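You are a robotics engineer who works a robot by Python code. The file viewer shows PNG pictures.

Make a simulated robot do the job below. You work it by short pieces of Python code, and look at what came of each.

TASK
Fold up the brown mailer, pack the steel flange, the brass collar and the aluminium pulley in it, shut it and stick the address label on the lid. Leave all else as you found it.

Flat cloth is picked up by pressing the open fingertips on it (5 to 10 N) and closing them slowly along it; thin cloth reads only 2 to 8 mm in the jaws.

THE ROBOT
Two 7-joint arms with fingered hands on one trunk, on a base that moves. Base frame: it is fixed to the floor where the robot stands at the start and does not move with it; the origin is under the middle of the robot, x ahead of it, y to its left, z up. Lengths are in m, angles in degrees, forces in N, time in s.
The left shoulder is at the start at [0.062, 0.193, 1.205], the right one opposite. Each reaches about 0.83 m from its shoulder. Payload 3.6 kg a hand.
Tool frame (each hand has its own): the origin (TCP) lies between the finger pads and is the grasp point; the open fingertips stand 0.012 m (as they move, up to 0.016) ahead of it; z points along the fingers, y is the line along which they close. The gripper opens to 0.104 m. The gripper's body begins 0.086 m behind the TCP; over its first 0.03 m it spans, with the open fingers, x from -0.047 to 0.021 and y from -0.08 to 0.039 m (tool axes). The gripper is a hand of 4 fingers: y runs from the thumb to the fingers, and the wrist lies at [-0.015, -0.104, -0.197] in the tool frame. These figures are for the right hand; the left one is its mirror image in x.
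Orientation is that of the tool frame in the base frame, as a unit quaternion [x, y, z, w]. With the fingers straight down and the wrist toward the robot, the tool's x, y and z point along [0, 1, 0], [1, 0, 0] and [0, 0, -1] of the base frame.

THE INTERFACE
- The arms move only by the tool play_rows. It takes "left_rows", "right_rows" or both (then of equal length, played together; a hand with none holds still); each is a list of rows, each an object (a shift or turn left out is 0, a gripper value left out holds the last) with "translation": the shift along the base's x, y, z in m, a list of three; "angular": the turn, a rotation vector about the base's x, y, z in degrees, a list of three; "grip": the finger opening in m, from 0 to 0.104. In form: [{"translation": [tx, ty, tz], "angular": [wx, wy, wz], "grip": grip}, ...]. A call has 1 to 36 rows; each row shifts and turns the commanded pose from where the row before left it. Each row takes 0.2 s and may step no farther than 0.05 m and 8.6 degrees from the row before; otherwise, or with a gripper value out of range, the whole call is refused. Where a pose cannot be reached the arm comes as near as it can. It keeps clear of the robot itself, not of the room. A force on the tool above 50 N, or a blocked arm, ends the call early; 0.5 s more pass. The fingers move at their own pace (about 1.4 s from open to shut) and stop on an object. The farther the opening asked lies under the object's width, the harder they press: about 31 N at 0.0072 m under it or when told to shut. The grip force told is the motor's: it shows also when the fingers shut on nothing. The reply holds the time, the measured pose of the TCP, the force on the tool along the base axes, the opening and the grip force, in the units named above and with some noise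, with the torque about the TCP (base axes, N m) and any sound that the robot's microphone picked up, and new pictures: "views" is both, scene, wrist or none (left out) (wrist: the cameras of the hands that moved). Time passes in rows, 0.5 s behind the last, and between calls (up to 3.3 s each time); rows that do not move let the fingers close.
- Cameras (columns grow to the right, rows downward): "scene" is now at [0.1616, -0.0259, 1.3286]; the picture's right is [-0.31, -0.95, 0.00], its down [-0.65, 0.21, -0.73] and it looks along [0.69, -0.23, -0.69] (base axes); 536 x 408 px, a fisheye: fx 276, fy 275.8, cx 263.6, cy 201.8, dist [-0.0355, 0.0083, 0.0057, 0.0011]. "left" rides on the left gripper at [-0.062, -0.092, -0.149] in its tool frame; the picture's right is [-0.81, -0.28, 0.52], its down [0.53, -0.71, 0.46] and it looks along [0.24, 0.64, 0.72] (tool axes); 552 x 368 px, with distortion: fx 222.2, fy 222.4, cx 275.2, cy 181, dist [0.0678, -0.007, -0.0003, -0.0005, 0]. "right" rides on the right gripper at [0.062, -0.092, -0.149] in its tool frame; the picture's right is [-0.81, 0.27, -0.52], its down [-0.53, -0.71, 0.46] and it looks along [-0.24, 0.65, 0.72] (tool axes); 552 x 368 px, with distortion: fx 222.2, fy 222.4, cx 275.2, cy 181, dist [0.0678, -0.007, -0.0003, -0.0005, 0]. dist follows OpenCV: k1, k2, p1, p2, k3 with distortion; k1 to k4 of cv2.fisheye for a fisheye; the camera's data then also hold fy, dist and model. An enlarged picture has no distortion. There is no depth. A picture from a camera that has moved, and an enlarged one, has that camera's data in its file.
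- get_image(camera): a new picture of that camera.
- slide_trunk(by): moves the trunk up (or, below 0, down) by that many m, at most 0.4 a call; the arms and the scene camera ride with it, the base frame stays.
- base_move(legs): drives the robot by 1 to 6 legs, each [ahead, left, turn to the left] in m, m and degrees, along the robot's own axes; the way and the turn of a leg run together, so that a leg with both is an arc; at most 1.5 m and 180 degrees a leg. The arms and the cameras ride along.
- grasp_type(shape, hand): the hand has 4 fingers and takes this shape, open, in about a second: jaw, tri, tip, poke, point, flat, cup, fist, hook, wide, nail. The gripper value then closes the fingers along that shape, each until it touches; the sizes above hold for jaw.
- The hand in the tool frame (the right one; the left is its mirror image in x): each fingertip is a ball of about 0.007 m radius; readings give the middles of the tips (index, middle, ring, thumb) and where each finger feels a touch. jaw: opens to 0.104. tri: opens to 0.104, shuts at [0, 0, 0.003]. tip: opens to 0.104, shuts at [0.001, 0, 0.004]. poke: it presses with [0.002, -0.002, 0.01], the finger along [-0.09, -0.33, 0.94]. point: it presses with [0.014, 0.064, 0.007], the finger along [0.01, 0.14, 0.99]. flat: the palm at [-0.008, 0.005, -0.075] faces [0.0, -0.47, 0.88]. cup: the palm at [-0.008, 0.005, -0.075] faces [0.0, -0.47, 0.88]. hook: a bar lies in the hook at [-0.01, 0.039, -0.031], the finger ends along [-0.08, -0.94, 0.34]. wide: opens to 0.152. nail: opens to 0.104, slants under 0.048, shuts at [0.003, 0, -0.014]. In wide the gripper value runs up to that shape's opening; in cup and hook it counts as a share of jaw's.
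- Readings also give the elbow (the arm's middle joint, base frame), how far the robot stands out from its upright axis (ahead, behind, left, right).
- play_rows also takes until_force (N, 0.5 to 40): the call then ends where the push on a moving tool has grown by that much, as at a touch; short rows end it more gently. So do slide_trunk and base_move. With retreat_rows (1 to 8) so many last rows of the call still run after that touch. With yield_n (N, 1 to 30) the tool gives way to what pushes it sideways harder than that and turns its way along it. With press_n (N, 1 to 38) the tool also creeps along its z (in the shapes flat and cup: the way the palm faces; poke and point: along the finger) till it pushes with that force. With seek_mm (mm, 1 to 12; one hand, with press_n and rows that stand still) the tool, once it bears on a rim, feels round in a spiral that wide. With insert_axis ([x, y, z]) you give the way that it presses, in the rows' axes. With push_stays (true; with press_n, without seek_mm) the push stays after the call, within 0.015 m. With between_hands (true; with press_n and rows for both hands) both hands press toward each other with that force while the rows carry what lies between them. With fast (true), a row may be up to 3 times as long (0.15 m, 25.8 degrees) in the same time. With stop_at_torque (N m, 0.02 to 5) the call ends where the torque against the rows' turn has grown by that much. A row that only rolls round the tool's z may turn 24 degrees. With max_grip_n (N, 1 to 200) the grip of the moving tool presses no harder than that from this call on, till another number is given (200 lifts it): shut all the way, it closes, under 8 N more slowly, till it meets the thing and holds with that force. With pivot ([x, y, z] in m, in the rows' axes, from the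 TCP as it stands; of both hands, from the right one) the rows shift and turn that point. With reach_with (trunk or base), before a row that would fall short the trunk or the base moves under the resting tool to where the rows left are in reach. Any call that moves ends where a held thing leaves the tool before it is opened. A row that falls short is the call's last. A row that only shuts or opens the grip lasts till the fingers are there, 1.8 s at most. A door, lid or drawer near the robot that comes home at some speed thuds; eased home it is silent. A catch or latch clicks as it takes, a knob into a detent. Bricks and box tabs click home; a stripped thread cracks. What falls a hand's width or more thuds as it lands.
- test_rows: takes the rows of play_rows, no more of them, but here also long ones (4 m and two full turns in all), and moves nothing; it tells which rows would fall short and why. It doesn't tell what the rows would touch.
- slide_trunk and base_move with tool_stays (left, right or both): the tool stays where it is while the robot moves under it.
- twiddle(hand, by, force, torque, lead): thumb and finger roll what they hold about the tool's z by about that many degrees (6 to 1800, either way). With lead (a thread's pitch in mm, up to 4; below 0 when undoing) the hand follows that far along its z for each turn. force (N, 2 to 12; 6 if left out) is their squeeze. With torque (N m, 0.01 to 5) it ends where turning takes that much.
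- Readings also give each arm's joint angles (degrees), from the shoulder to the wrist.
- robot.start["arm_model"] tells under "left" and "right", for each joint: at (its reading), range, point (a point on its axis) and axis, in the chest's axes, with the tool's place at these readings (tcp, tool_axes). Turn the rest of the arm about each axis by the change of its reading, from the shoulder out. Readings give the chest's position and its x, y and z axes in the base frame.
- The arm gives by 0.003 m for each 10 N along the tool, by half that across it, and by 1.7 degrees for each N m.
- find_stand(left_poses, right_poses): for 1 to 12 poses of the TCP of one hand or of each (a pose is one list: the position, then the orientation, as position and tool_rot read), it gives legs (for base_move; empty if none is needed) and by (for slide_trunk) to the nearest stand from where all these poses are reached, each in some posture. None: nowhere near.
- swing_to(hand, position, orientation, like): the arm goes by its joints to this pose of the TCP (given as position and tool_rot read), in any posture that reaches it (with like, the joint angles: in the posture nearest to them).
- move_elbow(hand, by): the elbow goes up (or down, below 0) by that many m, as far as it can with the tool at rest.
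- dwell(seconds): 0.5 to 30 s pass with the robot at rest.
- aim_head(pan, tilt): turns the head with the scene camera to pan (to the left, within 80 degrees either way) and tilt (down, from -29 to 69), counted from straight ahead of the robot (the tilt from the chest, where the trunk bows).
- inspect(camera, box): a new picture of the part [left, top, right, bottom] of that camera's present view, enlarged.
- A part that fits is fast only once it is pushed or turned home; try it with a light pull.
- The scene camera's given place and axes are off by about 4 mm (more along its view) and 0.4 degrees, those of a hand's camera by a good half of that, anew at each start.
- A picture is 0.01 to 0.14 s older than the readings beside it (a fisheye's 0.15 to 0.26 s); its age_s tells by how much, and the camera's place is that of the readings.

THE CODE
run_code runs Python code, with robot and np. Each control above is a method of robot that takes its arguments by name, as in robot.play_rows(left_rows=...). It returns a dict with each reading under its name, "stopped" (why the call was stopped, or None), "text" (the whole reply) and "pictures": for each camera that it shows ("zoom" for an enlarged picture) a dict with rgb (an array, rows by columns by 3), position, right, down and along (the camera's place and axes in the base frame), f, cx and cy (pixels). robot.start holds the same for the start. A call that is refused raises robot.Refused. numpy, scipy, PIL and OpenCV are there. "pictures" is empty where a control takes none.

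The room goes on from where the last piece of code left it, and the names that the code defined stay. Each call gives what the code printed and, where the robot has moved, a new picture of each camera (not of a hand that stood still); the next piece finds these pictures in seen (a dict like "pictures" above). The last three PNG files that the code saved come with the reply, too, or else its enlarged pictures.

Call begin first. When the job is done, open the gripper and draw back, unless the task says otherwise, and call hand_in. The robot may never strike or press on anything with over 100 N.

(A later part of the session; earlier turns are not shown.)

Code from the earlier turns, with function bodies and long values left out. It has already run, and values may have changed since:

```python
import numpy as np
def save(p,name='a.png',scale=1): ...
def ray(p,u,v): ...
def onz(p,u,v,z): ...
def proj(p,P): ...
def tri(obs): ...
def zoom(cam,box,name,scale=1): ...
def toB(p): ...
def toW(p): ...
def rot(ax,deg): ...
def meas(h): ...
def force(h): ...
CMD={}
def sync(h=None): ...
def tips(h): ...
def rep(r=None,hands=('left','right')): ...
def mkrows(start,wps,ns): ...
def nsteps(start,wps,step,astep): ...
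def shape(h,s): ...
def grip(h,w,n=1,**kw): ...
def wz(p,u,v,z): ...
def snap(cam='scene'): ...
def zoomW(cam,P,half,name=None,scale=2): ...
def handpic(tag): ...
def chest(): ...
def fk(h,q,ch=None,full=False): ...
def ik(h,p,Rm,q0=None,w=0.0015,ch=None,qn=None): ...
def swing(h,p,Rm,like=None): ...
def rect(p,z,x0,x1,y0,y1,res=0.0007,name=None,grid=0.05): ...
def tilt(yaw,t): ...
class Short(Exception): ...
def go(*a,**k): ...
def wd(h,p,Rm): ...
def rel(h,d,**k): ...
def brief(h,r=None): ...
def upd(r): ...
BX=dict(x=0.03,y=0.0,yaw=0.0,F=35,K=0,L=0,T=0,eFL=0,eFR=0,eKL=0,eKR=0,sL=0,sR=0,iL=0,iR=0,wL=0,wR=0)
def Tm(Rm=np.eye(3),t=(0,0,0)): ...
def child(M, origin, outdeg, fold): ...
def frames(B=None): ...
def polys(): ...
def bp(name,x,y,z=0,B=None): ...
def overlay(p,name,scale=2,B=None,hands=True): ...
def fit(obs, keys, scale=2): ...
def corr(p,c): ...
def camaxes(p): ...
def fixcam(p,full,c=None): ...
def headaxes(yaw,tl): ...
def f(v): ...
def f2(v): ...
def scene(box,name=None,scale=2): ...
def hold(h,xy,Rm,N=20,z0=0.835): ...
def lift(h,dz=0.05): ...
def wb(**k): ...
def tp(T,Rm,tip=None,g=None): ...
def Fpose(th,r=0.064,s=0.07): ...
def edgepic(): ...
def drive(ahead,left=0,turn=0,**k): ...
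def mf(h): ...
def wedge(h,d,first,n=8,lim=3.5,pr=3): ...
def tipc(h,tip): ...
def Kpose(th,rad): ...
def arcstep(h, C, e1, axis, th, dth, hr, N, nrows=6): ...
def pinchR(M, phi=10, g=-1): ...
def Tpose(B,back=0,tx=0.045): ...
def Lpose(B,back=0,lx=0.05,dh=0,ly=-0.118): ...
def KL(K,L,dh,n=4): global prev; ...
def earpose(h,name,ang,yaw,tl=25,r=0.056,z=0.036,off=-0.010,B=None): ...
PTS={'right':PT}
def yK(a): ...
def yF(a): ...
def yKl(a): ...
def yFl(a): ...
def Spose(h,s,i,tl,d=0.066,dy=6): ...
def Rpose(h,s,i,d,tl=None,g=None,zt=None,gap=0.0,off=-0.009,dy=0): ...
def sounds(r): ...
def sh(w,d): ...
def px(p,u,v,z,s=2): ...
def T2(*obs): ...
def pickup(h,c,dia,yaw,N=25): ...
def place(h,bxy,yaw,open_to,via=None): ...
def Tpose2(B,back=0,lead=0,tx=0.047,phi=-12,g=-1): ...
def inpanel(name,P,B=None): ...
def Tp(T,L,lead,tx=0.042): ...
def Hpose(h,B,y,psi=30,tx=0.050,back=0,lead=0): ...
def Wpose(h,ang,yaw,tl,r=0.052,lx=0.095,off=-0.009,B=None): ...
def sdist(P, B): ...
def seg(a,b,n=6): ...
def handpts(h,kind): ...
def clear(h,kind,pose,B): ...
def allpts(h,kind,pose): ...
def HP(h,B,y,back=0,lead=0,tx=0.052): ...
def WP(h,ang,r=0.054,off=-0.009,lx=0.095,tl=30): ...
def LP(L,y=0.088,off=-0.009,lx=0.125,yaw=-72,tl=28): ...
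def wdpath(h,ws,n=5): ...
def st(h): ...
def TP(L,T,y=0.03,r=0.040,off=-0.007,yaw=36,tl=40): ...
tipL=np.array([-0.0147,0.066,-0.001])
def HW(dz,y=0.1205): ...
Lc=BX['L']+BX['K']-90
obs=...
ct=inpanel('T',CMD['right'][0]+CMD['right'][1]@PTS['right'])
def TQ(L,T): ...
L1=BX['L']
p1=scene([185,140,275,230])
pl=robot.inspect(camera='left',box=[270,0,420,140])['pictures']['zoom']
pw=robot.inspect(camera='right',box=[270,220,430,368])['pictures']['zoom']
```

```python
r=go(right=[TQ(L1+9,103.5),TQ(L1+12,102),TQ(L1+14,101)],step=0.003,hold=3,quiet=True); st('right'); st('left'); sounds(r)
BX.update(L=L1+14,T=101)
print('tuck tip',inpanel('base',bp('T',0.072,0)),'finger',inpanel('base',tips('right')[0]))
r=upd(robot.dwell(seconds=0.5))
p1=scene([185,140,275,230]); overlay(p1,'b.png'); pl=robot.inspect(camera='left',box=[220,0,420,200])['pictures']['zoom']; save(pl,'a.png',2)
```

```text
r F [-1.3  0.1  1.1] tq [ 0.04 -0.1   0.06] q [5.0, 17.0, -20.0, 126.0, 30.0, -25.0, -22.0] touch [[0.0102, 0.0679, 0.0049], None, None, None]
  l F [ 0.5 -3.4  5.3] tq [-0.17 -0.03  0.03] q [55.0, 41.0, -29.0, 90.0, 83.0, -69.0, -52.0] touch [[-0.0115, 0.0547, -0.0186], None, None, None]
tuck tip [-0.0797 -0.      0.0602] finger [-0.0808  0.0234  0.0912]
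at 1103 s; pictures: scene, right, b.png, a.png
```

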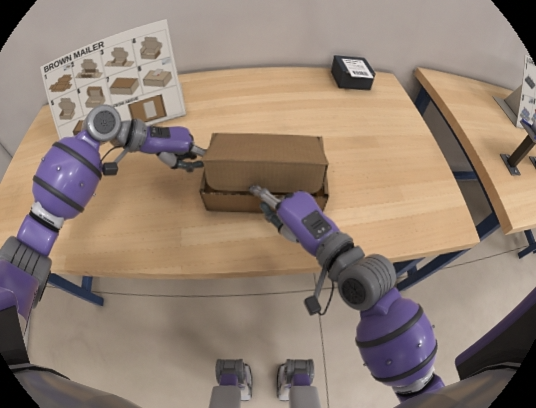

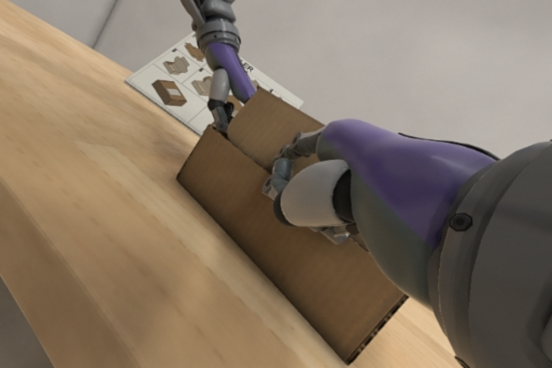

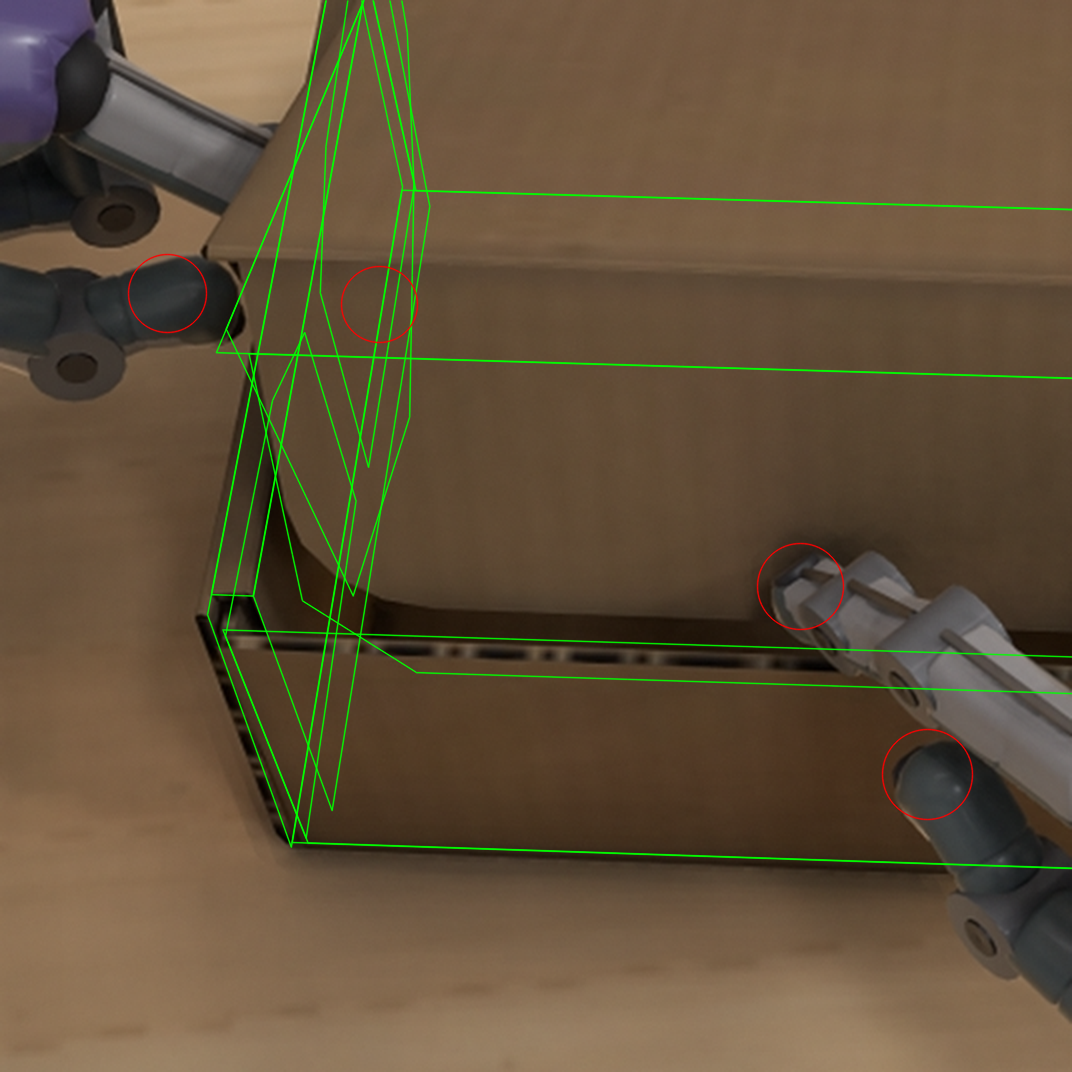

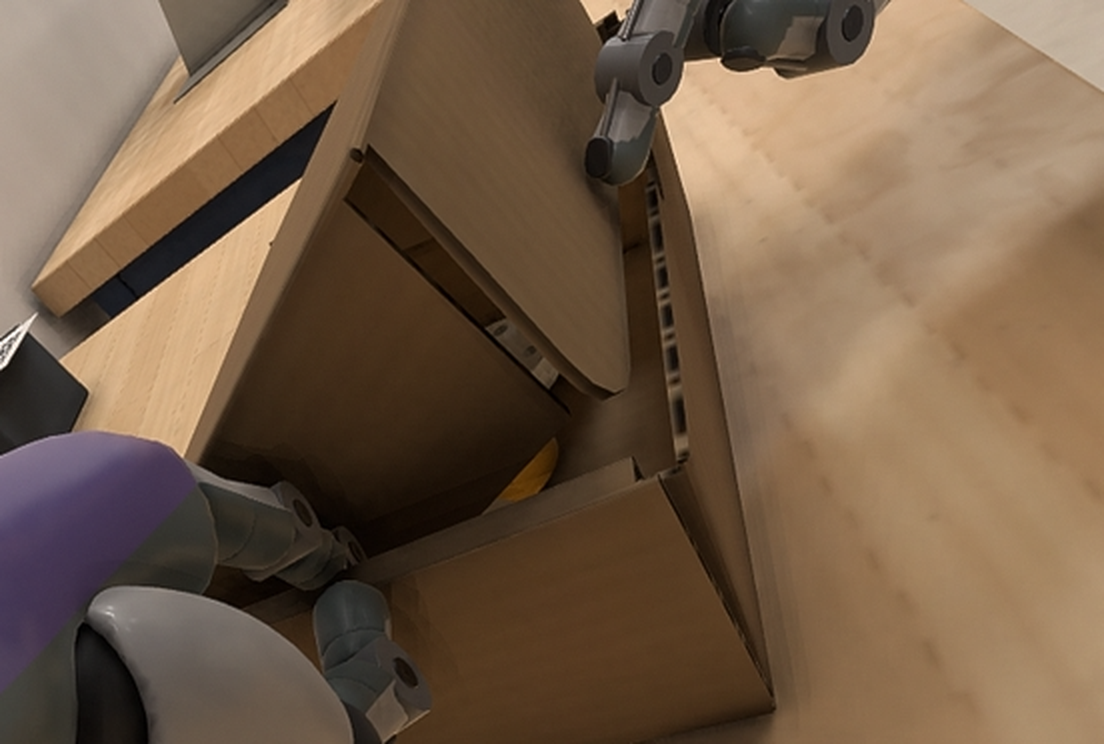

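```python
sync('left'); P,Rm=CMD['left']; fdir=Rm@np.array([-0.01,0.14,0.99])
go(left=[(P-0.03*fdir,Rm),(P-0.05*fdir+np.array([0,0.015,0.01]),Rm)],step=0.006,hold=3,quiet=True); st('left'); st('right')
r=upd(robot.dwell(seconds=1.5)); st('right')
p1=scene([185,110,345,240],'b.png'); pl=snap('left'); save(pl,'a.png',2); pw=snap('right'); save(pw,'c.png',2)
```

```text
l F [ 0.1 -0.   0.1] tq [ 0.01 -0.04  0.  ] q [57.0, 46.0, -26.0, 94.0, 87.0, -74.0, -49.0] touch None
  r F [-1.4  0.2  0.8] tq [ 0.04 -0.09  0.09] q [5.0, 17.0, -20.0, 125.0, 30.0, -25.0, -22.0] touch [[0.0106, 0.069, 0.0052], None, None, None]
  r F [-1.5  0.1  0.9] tq [ 0.04 -0.08  0.06] q [5.0, 17.0, -20.0, 125.0, 30.0, -25.0, -22.0] touch [[0.0096, 0.069, 0.0056], None, None, None]
at 1107 s; pictures: scene, left, b.png, a.png, c.png
```

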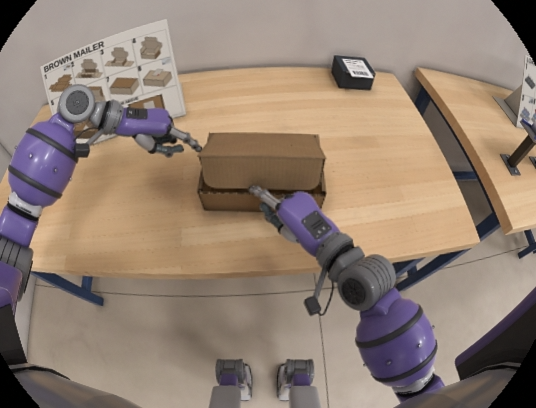

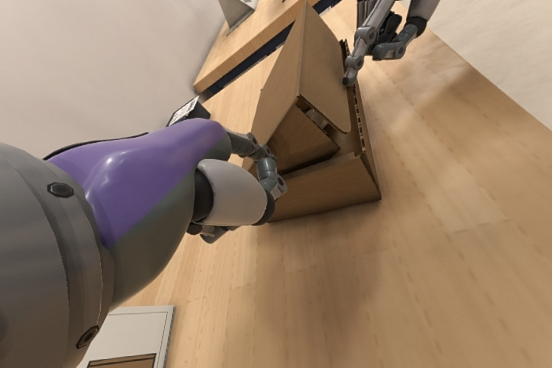

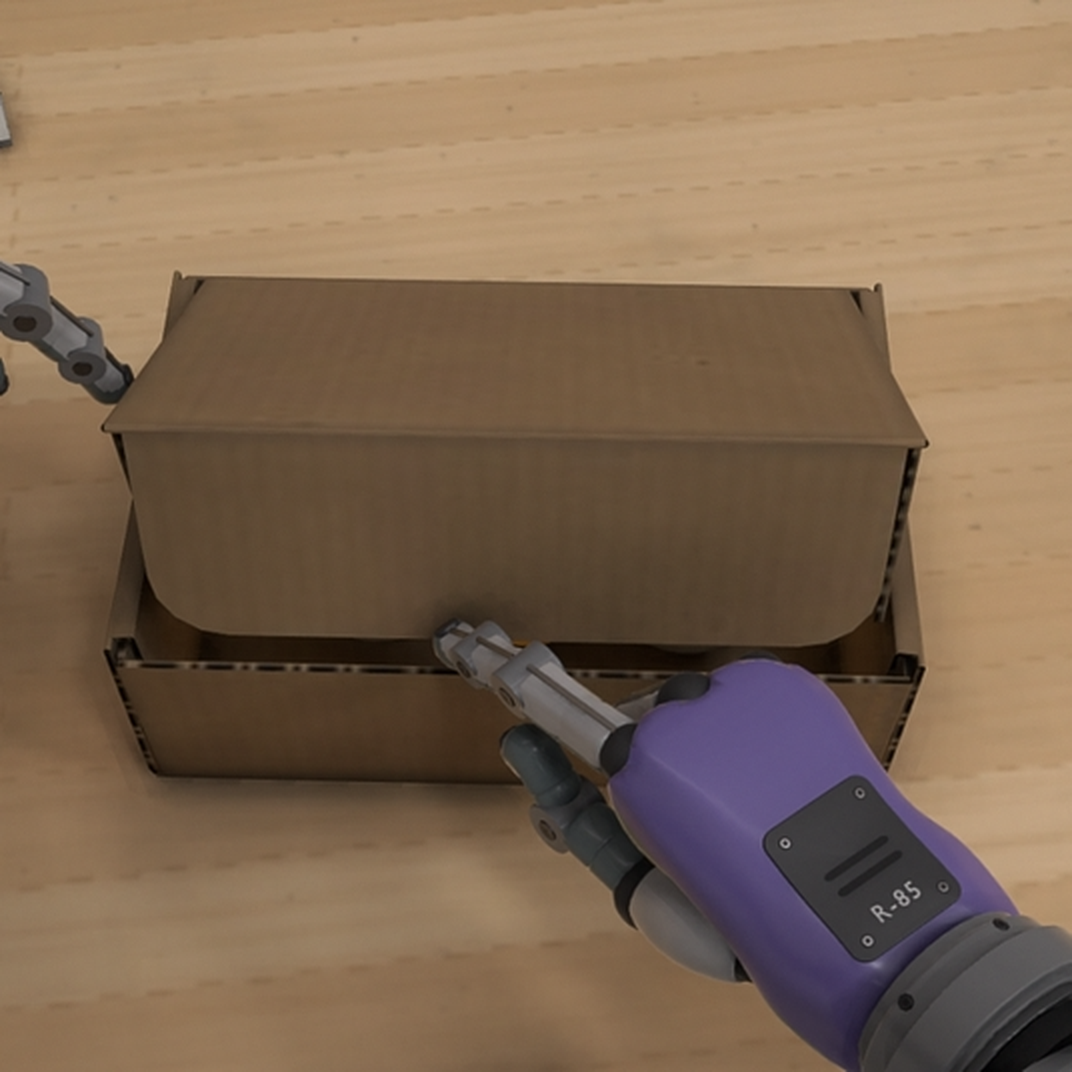

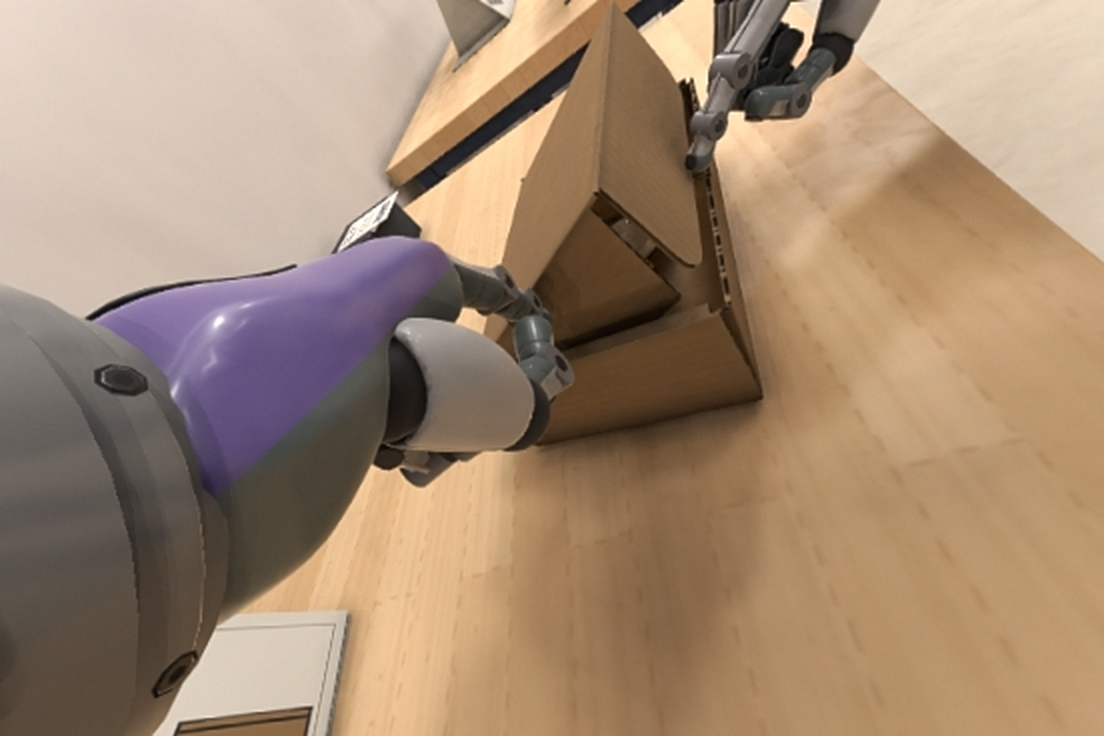

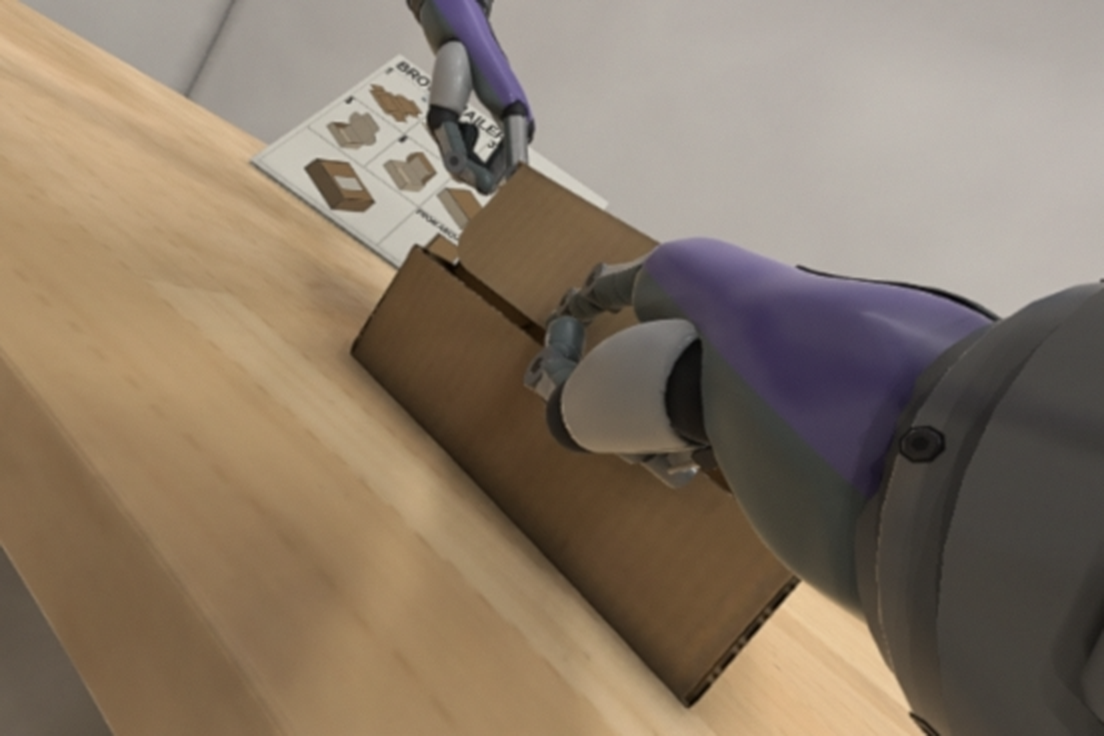

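```python
obs=[(p1,118,664,'F',0.078,-0.119),(p1,914,680,'F',0.078,0.119),(p1,155,773,'base',-0.080,0.122),(p1,104,428,'L',0.156,0.112),(p1,926,443,'L',0.156,-0.112),(p1,215,633,'T',0.072,0.090),(p1,818,645,'T',0.072,-0.090),(p1,204,279,'L',0,0.112),(p1,852,290,'L',0,-0.112),
     (pl,761,399,'base',-0.081,0.1235),(pl,595,193,'L',0.156,0.112),(pl,729,305,'F',0.078,-0.119),(pl,690,80,'F',0.078,0.119),
     (pw,351,353,'base',-0.081,0.1235),(pw,690,706,'base',-0.081,-0.1235),(pw,520,164,'L',0.156,0.112)]
fit(obs,['x','y','yaw','L','T','F','K'])
print('tuck tip',inpanel('base',bp('T',0.072,0)),'wall top',inpanel('base',bp('F',0.078,0)),'finger',inpanel('T',tips('right')[0]),'left tip',inpanel('base',tips('left')[0]))
def LQ(L,off=-0.007,y=0.06,lx=0.135): return tp(bp('L',lx,y,off,wb(L=L)),tilt(-70,10),tipL)
L2=BX['L']; P,Rm=CMD['left']
ws=[(P+np.array([0,0.005,0.06]),Rm),LQ(L2,-0.035,0.14),LQ(L2,-0.03),LQ(L2,-0.014)]
print(wdpath('left',ws,3),[clear('left','point',w,BX)['shaft'] for w in ws])
go(left=ws,step=0.02,quiet=True)
r=go(left=[LQ(L2),LQ(L2+3),LQ(L2+6)],step=0.003,hold=3,quiet=True); st('left'); st('right')
BX['L']=L2+6
r=upd(robot.dwell(seconds=0.5))
p1=scene([185,110,345,240],'b.png'); pl=snap('left'); save(pl,'a.png',2)
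```

```text
{'x': -0.1112, 'y': 0.0368, 'yaw': -1.0875, 'L': 56.3905, 'T': 103.5118, 'F': 84.2388, 'K': 93.9844} res [-1. -1. -4. -1.  3. -4. -4. -1.  2. -1. -3.  0. -4. -0.  2. -1. -6. -1.  1.  1.  6.  3.  2.  1.  2.  4.  3.  3.  7. 11.  3. -1.]
tuck tip [-0.0809  0.      0.0848] wall top [-0.0878  0.      0.0776] finger [ 0.0681  0.019  -0.0075] left tip [-0.0065  0.1307  0.1142]
[0.444, 0.44, 0.434, 0.427, 0.413, 0.403, 0.4, 0.398] [('wL', 67), ('L', 60), ('L', 45), ('L', 29)]
resync left [ 0.002   0.0032 -0.0028]
  l F [ 1.2 -0.3  1.2] tq [-0.09  0.01  0.05] q [54.0, 45.0, -27.0, 111.0, 82.0, -71.0, -34.0] touch [[-0.0166, 0.0599, 0.005], None, None, None]
  r F [-2.4 -0.2 -0.5] tq [-0.01 -0.06  0.11] q [5.0, 17.0, -20.0, 125.0, 30.0, -25.0, -22.0] touch [[0.0102, 0.0678, 0.0068], None, None, None]
at 1114 s; pictures: scene, left, b.png, a.png
```

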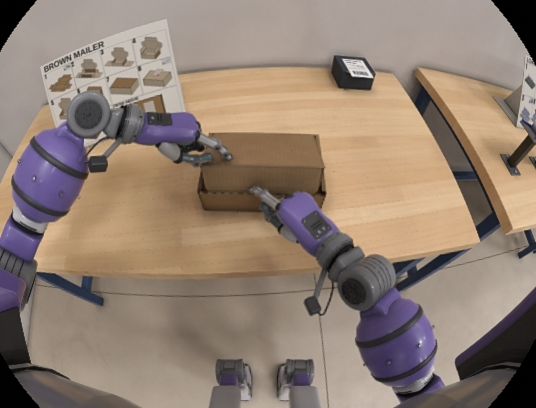

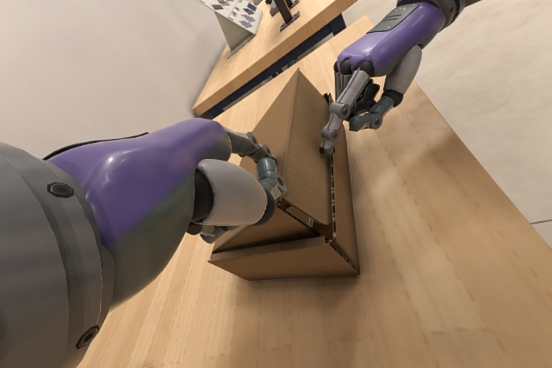

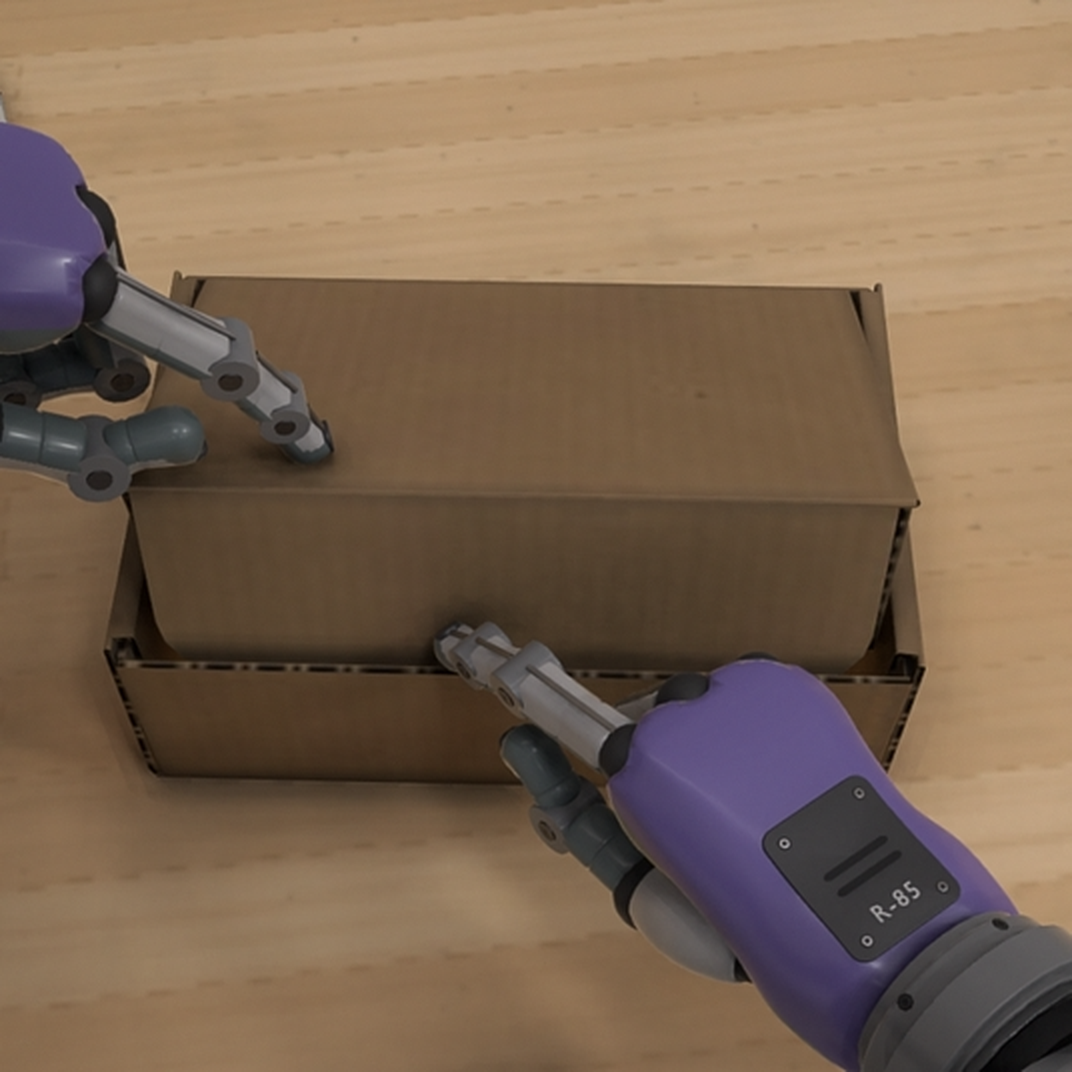

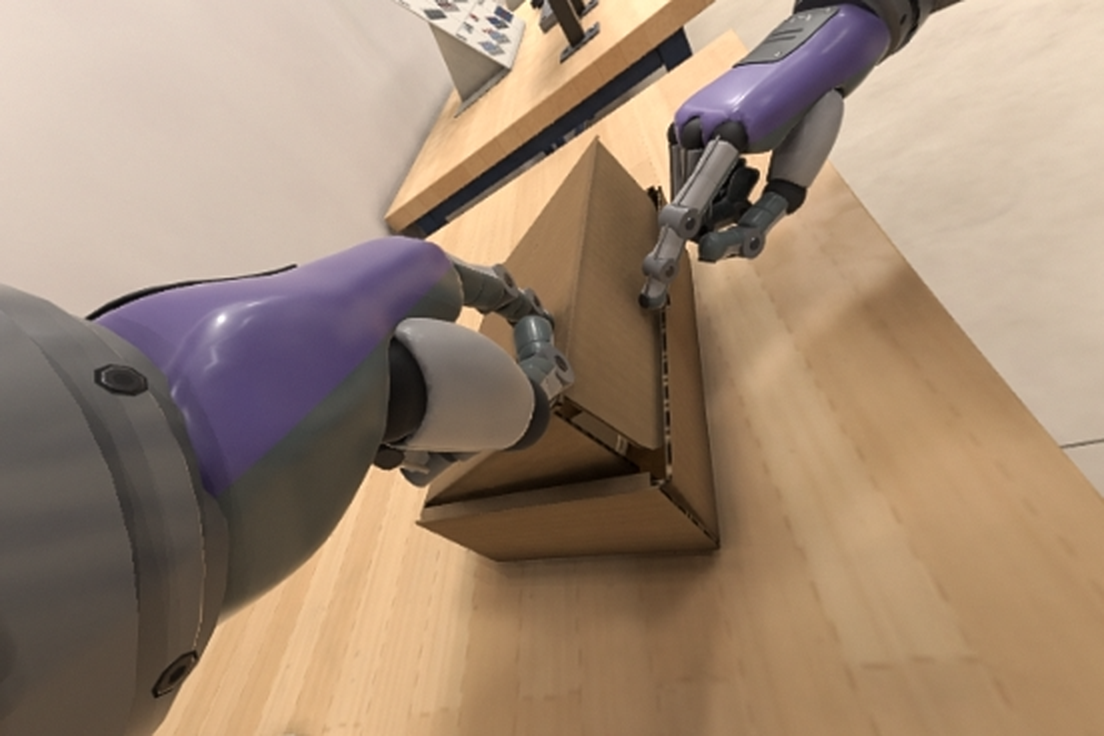

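```python
r=go(left=[LQ(L2+8),LQ(L2+10)],step=0.003,hold=2,quiet=True); st('left'); st('right')
P,Rm=CMD['right']
go(right=[(P+np.array([-0.012,-0.003,0.004]),Rm),(P+np.array([-0.03,-0.03,0.01]),Rm)],step=0.005,hold=2,quiet=True); st('left')
for Ls in ([L2+13,L2+17],[L2+21,L2+24],[L2+27]):
    r=go(left=[LQ(L) for L in Ls],step=0.003,hold=3,quiet=True); st('left'); sounds(r); print(inpanel('base',tips('left')[0]))
BX['L']=L2+27
r=upd(robot.dwell(seconds=0.5))
p1=scene([185,110,345,240],'b.png'); pl=snap('left'); save(pl,'a.png',2)
```

```text
l F [0.4 1.5 2. ] tq [-0.14 -0.01  0.06] q [52.0, 46.0, -27.0, 111.0, 81.0, -70.0, -35.0] touch [[-0.0153, 0.0607, 0.0059], None, None, None]
  r F [-1.9  0.2 -0.6] tq [-0.02 -0.01  0.09] q [5.0, 17.0, -20.0, 125.0, 30.0, -25.0, -22.0] touch [[0.0111, 0.069, 0.0045], None, None, None]
  l F [0.5 0.3 1. ] tq [-0.05 -0.   -0.02] q [52.0, 46.0, -27.0, 111.0, 81.0, -70.0, -35.0] touch [[-0.0148, 0.0609, 0.0049], None, None, None]
  l F [ 0.9 -0.5  1.5] tq [-0.05  0.02  0.  ] q [50.0, 46.0, -27.0, 111.0, 80.0, -68.0, -36.0] touch [[-0.0147, 0.0612, 0.0062], None, None, None]
[-0.0578  0.0617  0.1123]
  l F [0.2 0.5 1.4] tq [-0.09 -0.01  0.04] q [48.0, 46.0, -27.0, 110.0, 80.0, -66.0, -38.0] touch [[-0.0143, 0.0615, 0.0057], None, None, None]
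[-0.0597  0.0619  0.0969]
  l F [-0.1 -0.2  0.8] tq [-0.04  0.    0.03] q [47.0, 46.0, -28.0, 110.0, 80.0, -66.0, -38.0] touch [[-0.0142, 0.0602, 0.0064], None, None, None]
[-0.0608  0.062   0.0899]
at 1124 s; pictures: scene, right, left, b.png, a.png
```

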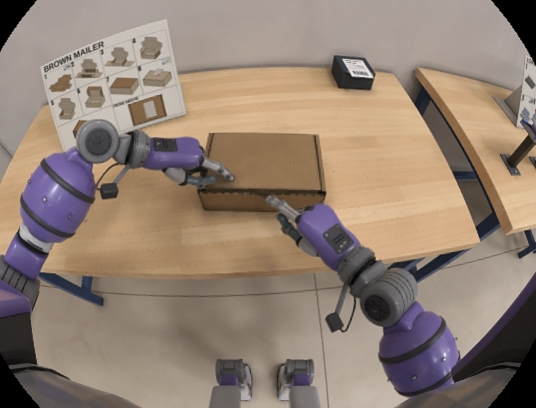

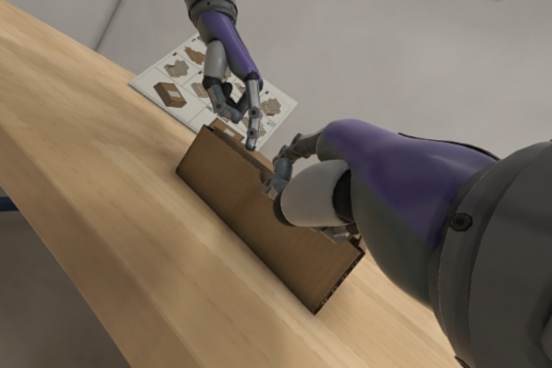

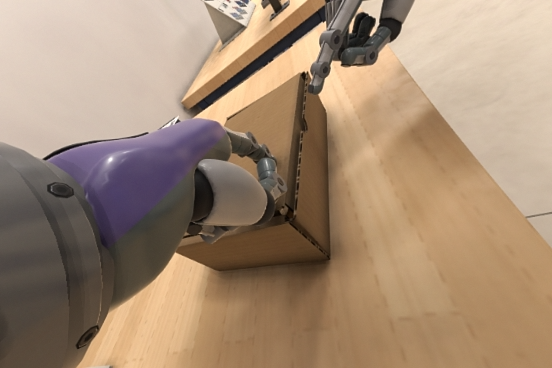

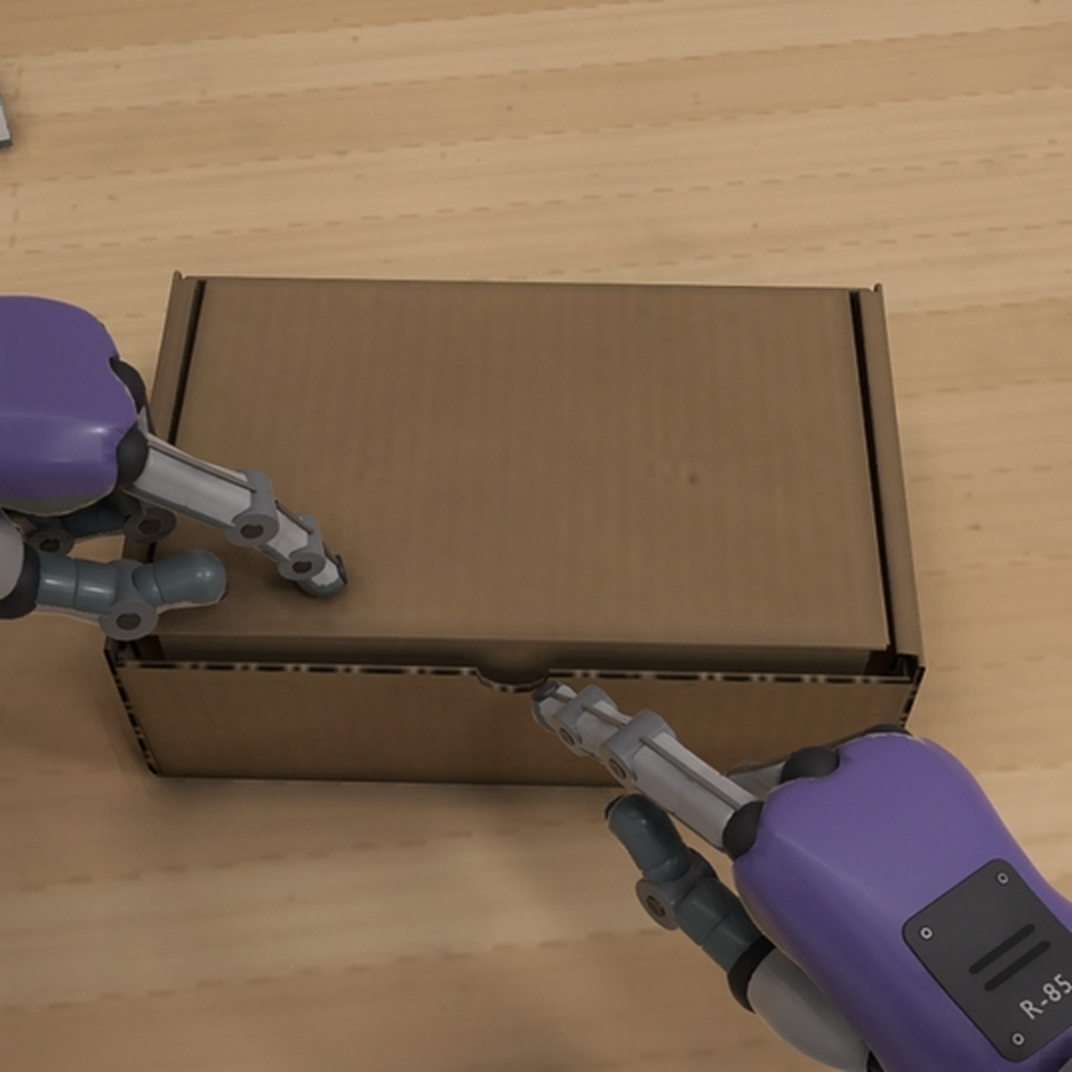

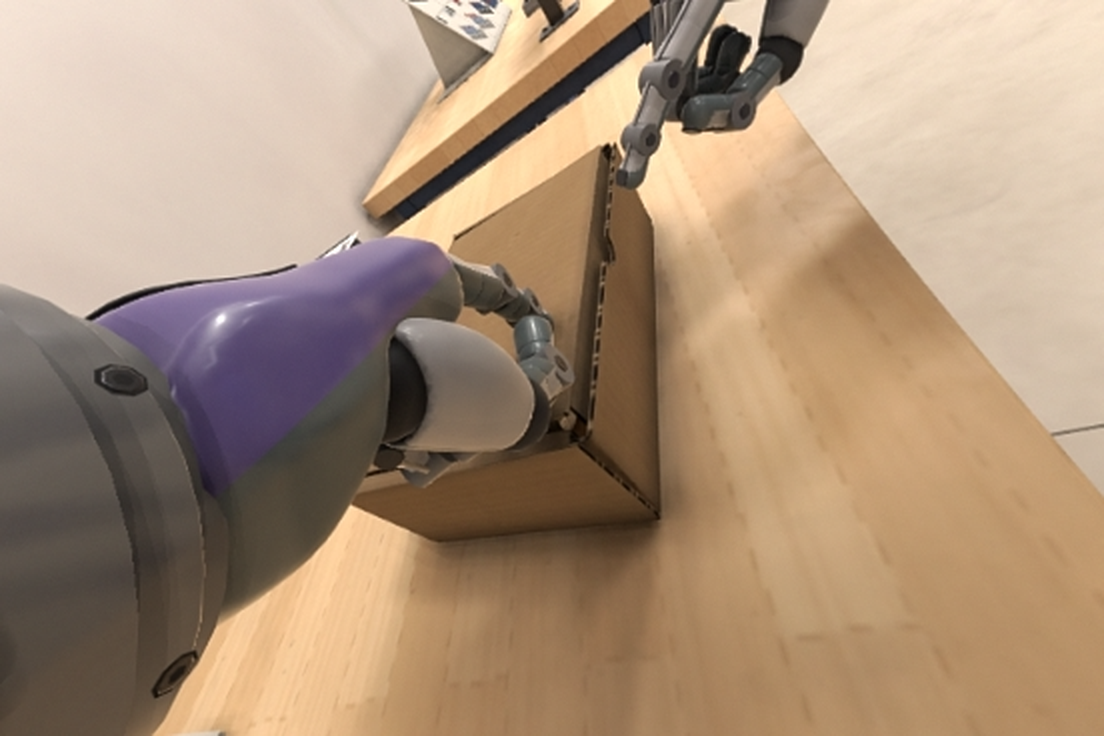

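```python
r=rel('left',[0,0,-0.014],step=0.0015,until_force=5,quiet=True); sounds(r); r=rel('left',[0,0,0],hold=3,quiet=True); st('left'); print(inpanel('base',tips('left')[0]))
pa=scene([185,110,345,240],'a.png')
r=rel('left',[0,0,0.012],step=0.002,hold=3,quiet=True); st('left'); sounds(r); print(inpanel('base',tips('left')[0]))
r=rel('left',[0,0.01,0.04],step=0.008,hold=3,quiet=True); st('left')
r=upd(robot.dwell(seconds=3))
p1=scene([185,110,345,240],'b.png'); pl=snap('left'); save(pl,'c.png',2)
```

```text
STOPPED: stopped in row 10 (left hand): the force on the tool changed by as much as was asked; the commanded pose now lies on the row's line, as far along as the tool got
  | left_touch: [[-0.014, 0.061, 0.0049], -, -, -]
  | stopped in row 10 (left hand): the force on the tool changed by as much as was asked; the commanded pose now lies on the row's line, as far along as the tool got
left p [-0.1803  0.1627  0.8707] err [0. 0. 0.] 0.0° F [ 0.4 -0.3  2.7] w 0.096 0.1 q [ 46  45 -28 109  79 -64 -40]
  l F [-0.3 -0.3  2.8] tq [-0.18 -0.01 -0.01] q [46.0, 45.0, -28.0, 109.0, 79.0, -65.0, -40.0] touch [[-0.0132, 0.0606, 0.0047], None, None, None]
[-0.0624  0.0629  0.0795]
  l F [0.1 0.1 0.2] tq [ 0.    0.   -0.01] q [47.0, 46.0, -28.0, 110.0, 79.0, -66.0, -38.0] touch None
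[-0.062   0.062   0.0912]
  l F [0.2 0.2 0.2] tq [0. 0. 0.] q [50.0, 48.0, -25.0, 113.0, 83.0, -69.0, -35.0] touch None
at 1135 s; pictures: scene, left, a.png, b.png, c.png
```

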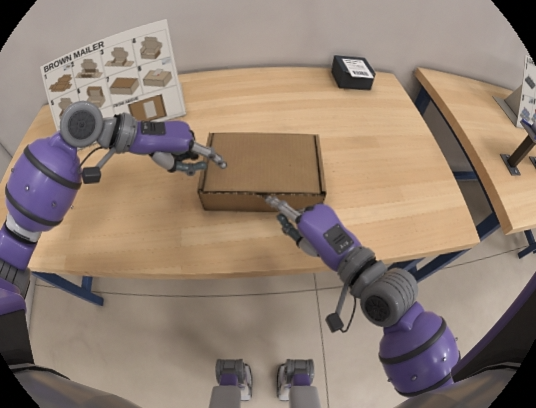

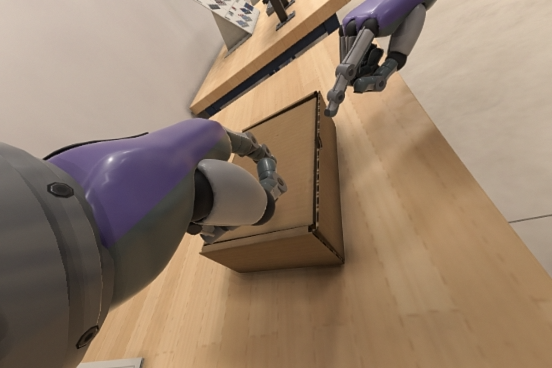

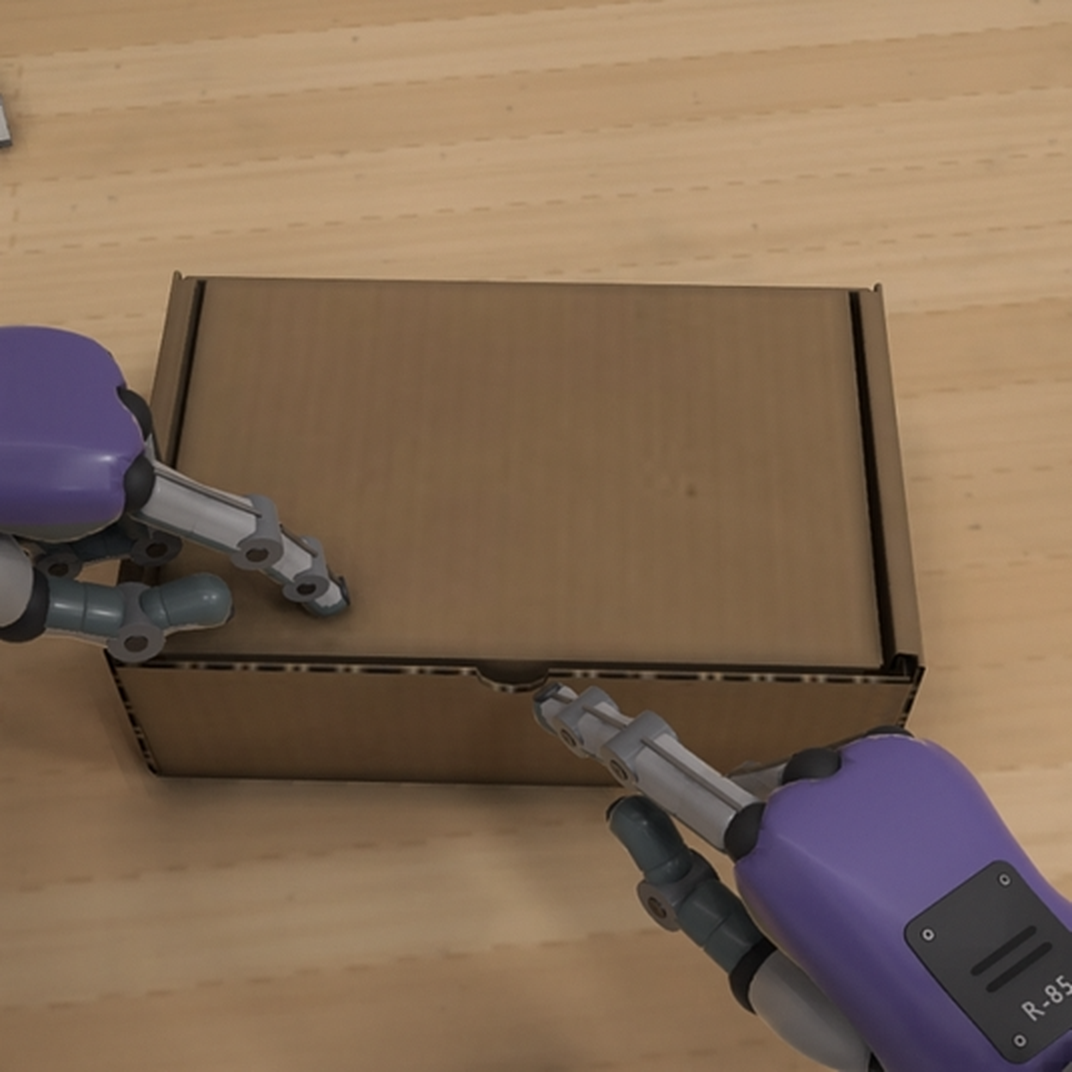

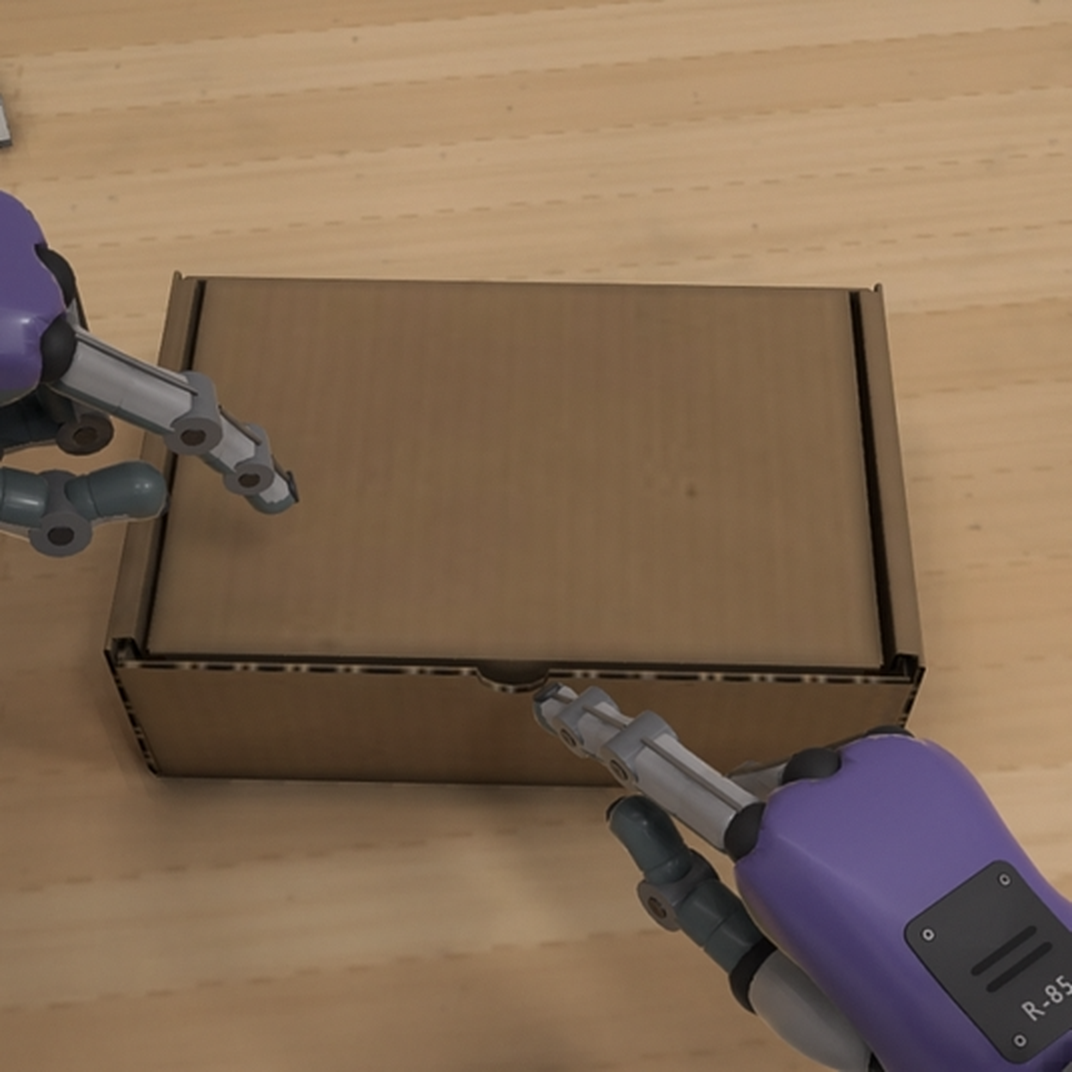

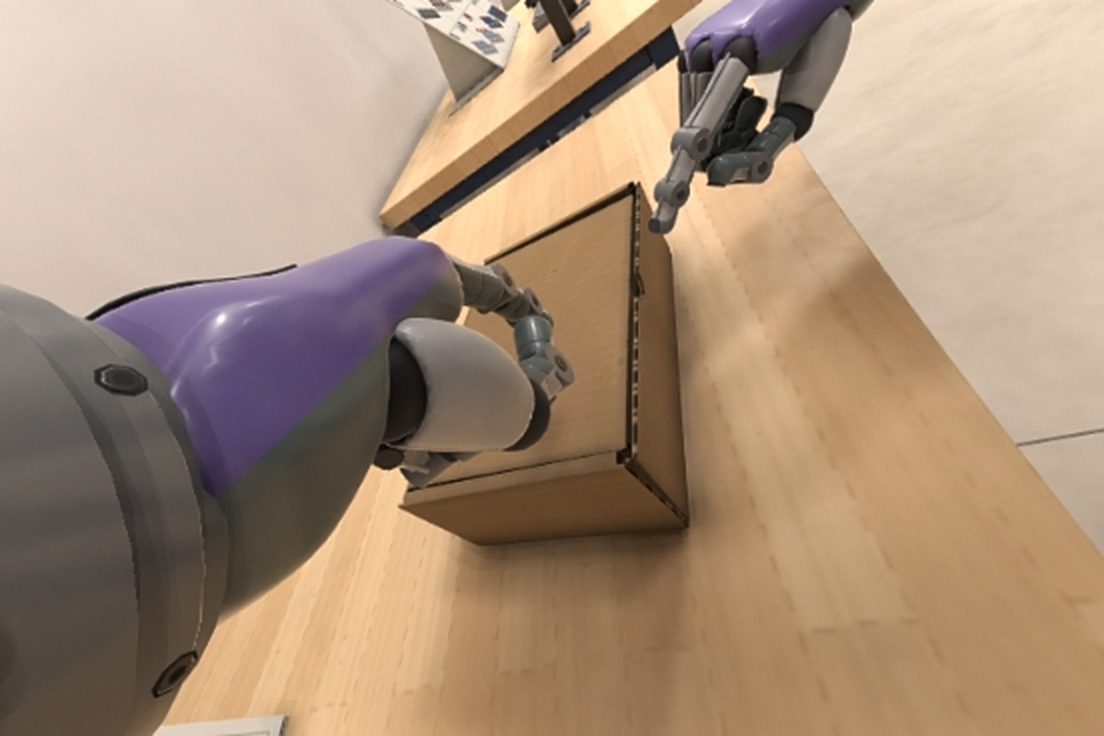

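```python
Pl,Rl=CMD['left']; Pr,Rr=CMD['right']
wl=[(Pl+np.array([-0.02,0.08,0.03]),Rl),([-0.26,0.33,0.98],tilt(-45,15))]
wr=[(Pr+np.array([0,-0.10,0.02]),rot('z',10)@Rr),([-0.24,-0.28,0.98],tilt(45,25))]
wl=[(np.array(a),b) for a,b in wl]; wr=[(np.array(a),b) for a,b in wr]
print(wdpath('left',wl),wdpath('right',wr))
go(left=wl,right=wr)
drive(0.15,0,0)
r=upd(robot.dwell(seconds=0.5))
save(snap('scene'),'a.png',2)
```

```text
[0.378, 0.377, 0.378, 0.38, 0.36, 0.343, 0.327, 0.314] [0.299, 0.302, 0.308, 0.317, 0.311, 0.314, 0.326, 0.345]
left p [-0.2589  0.3301  0.9789] err [ 1.1  0.1 -1.1] 0.9° F [ 0.1  0.2 -1.2] w 0.096 0.2 q [ -6  57  37 128  94 -63 -31]
right p [-0.2387 -0.2794  0.9806] err [1.3 0.6 0.6] 0.3° F [-0.6 -0.3 -0.3] w 0.0 0.0 q [  4 130 -37 121  66  44  19]
None robot at [-0.4786  0.0314] 0.3999999999999986
at 1140 s; pictures: scene, right, left, a.png
```

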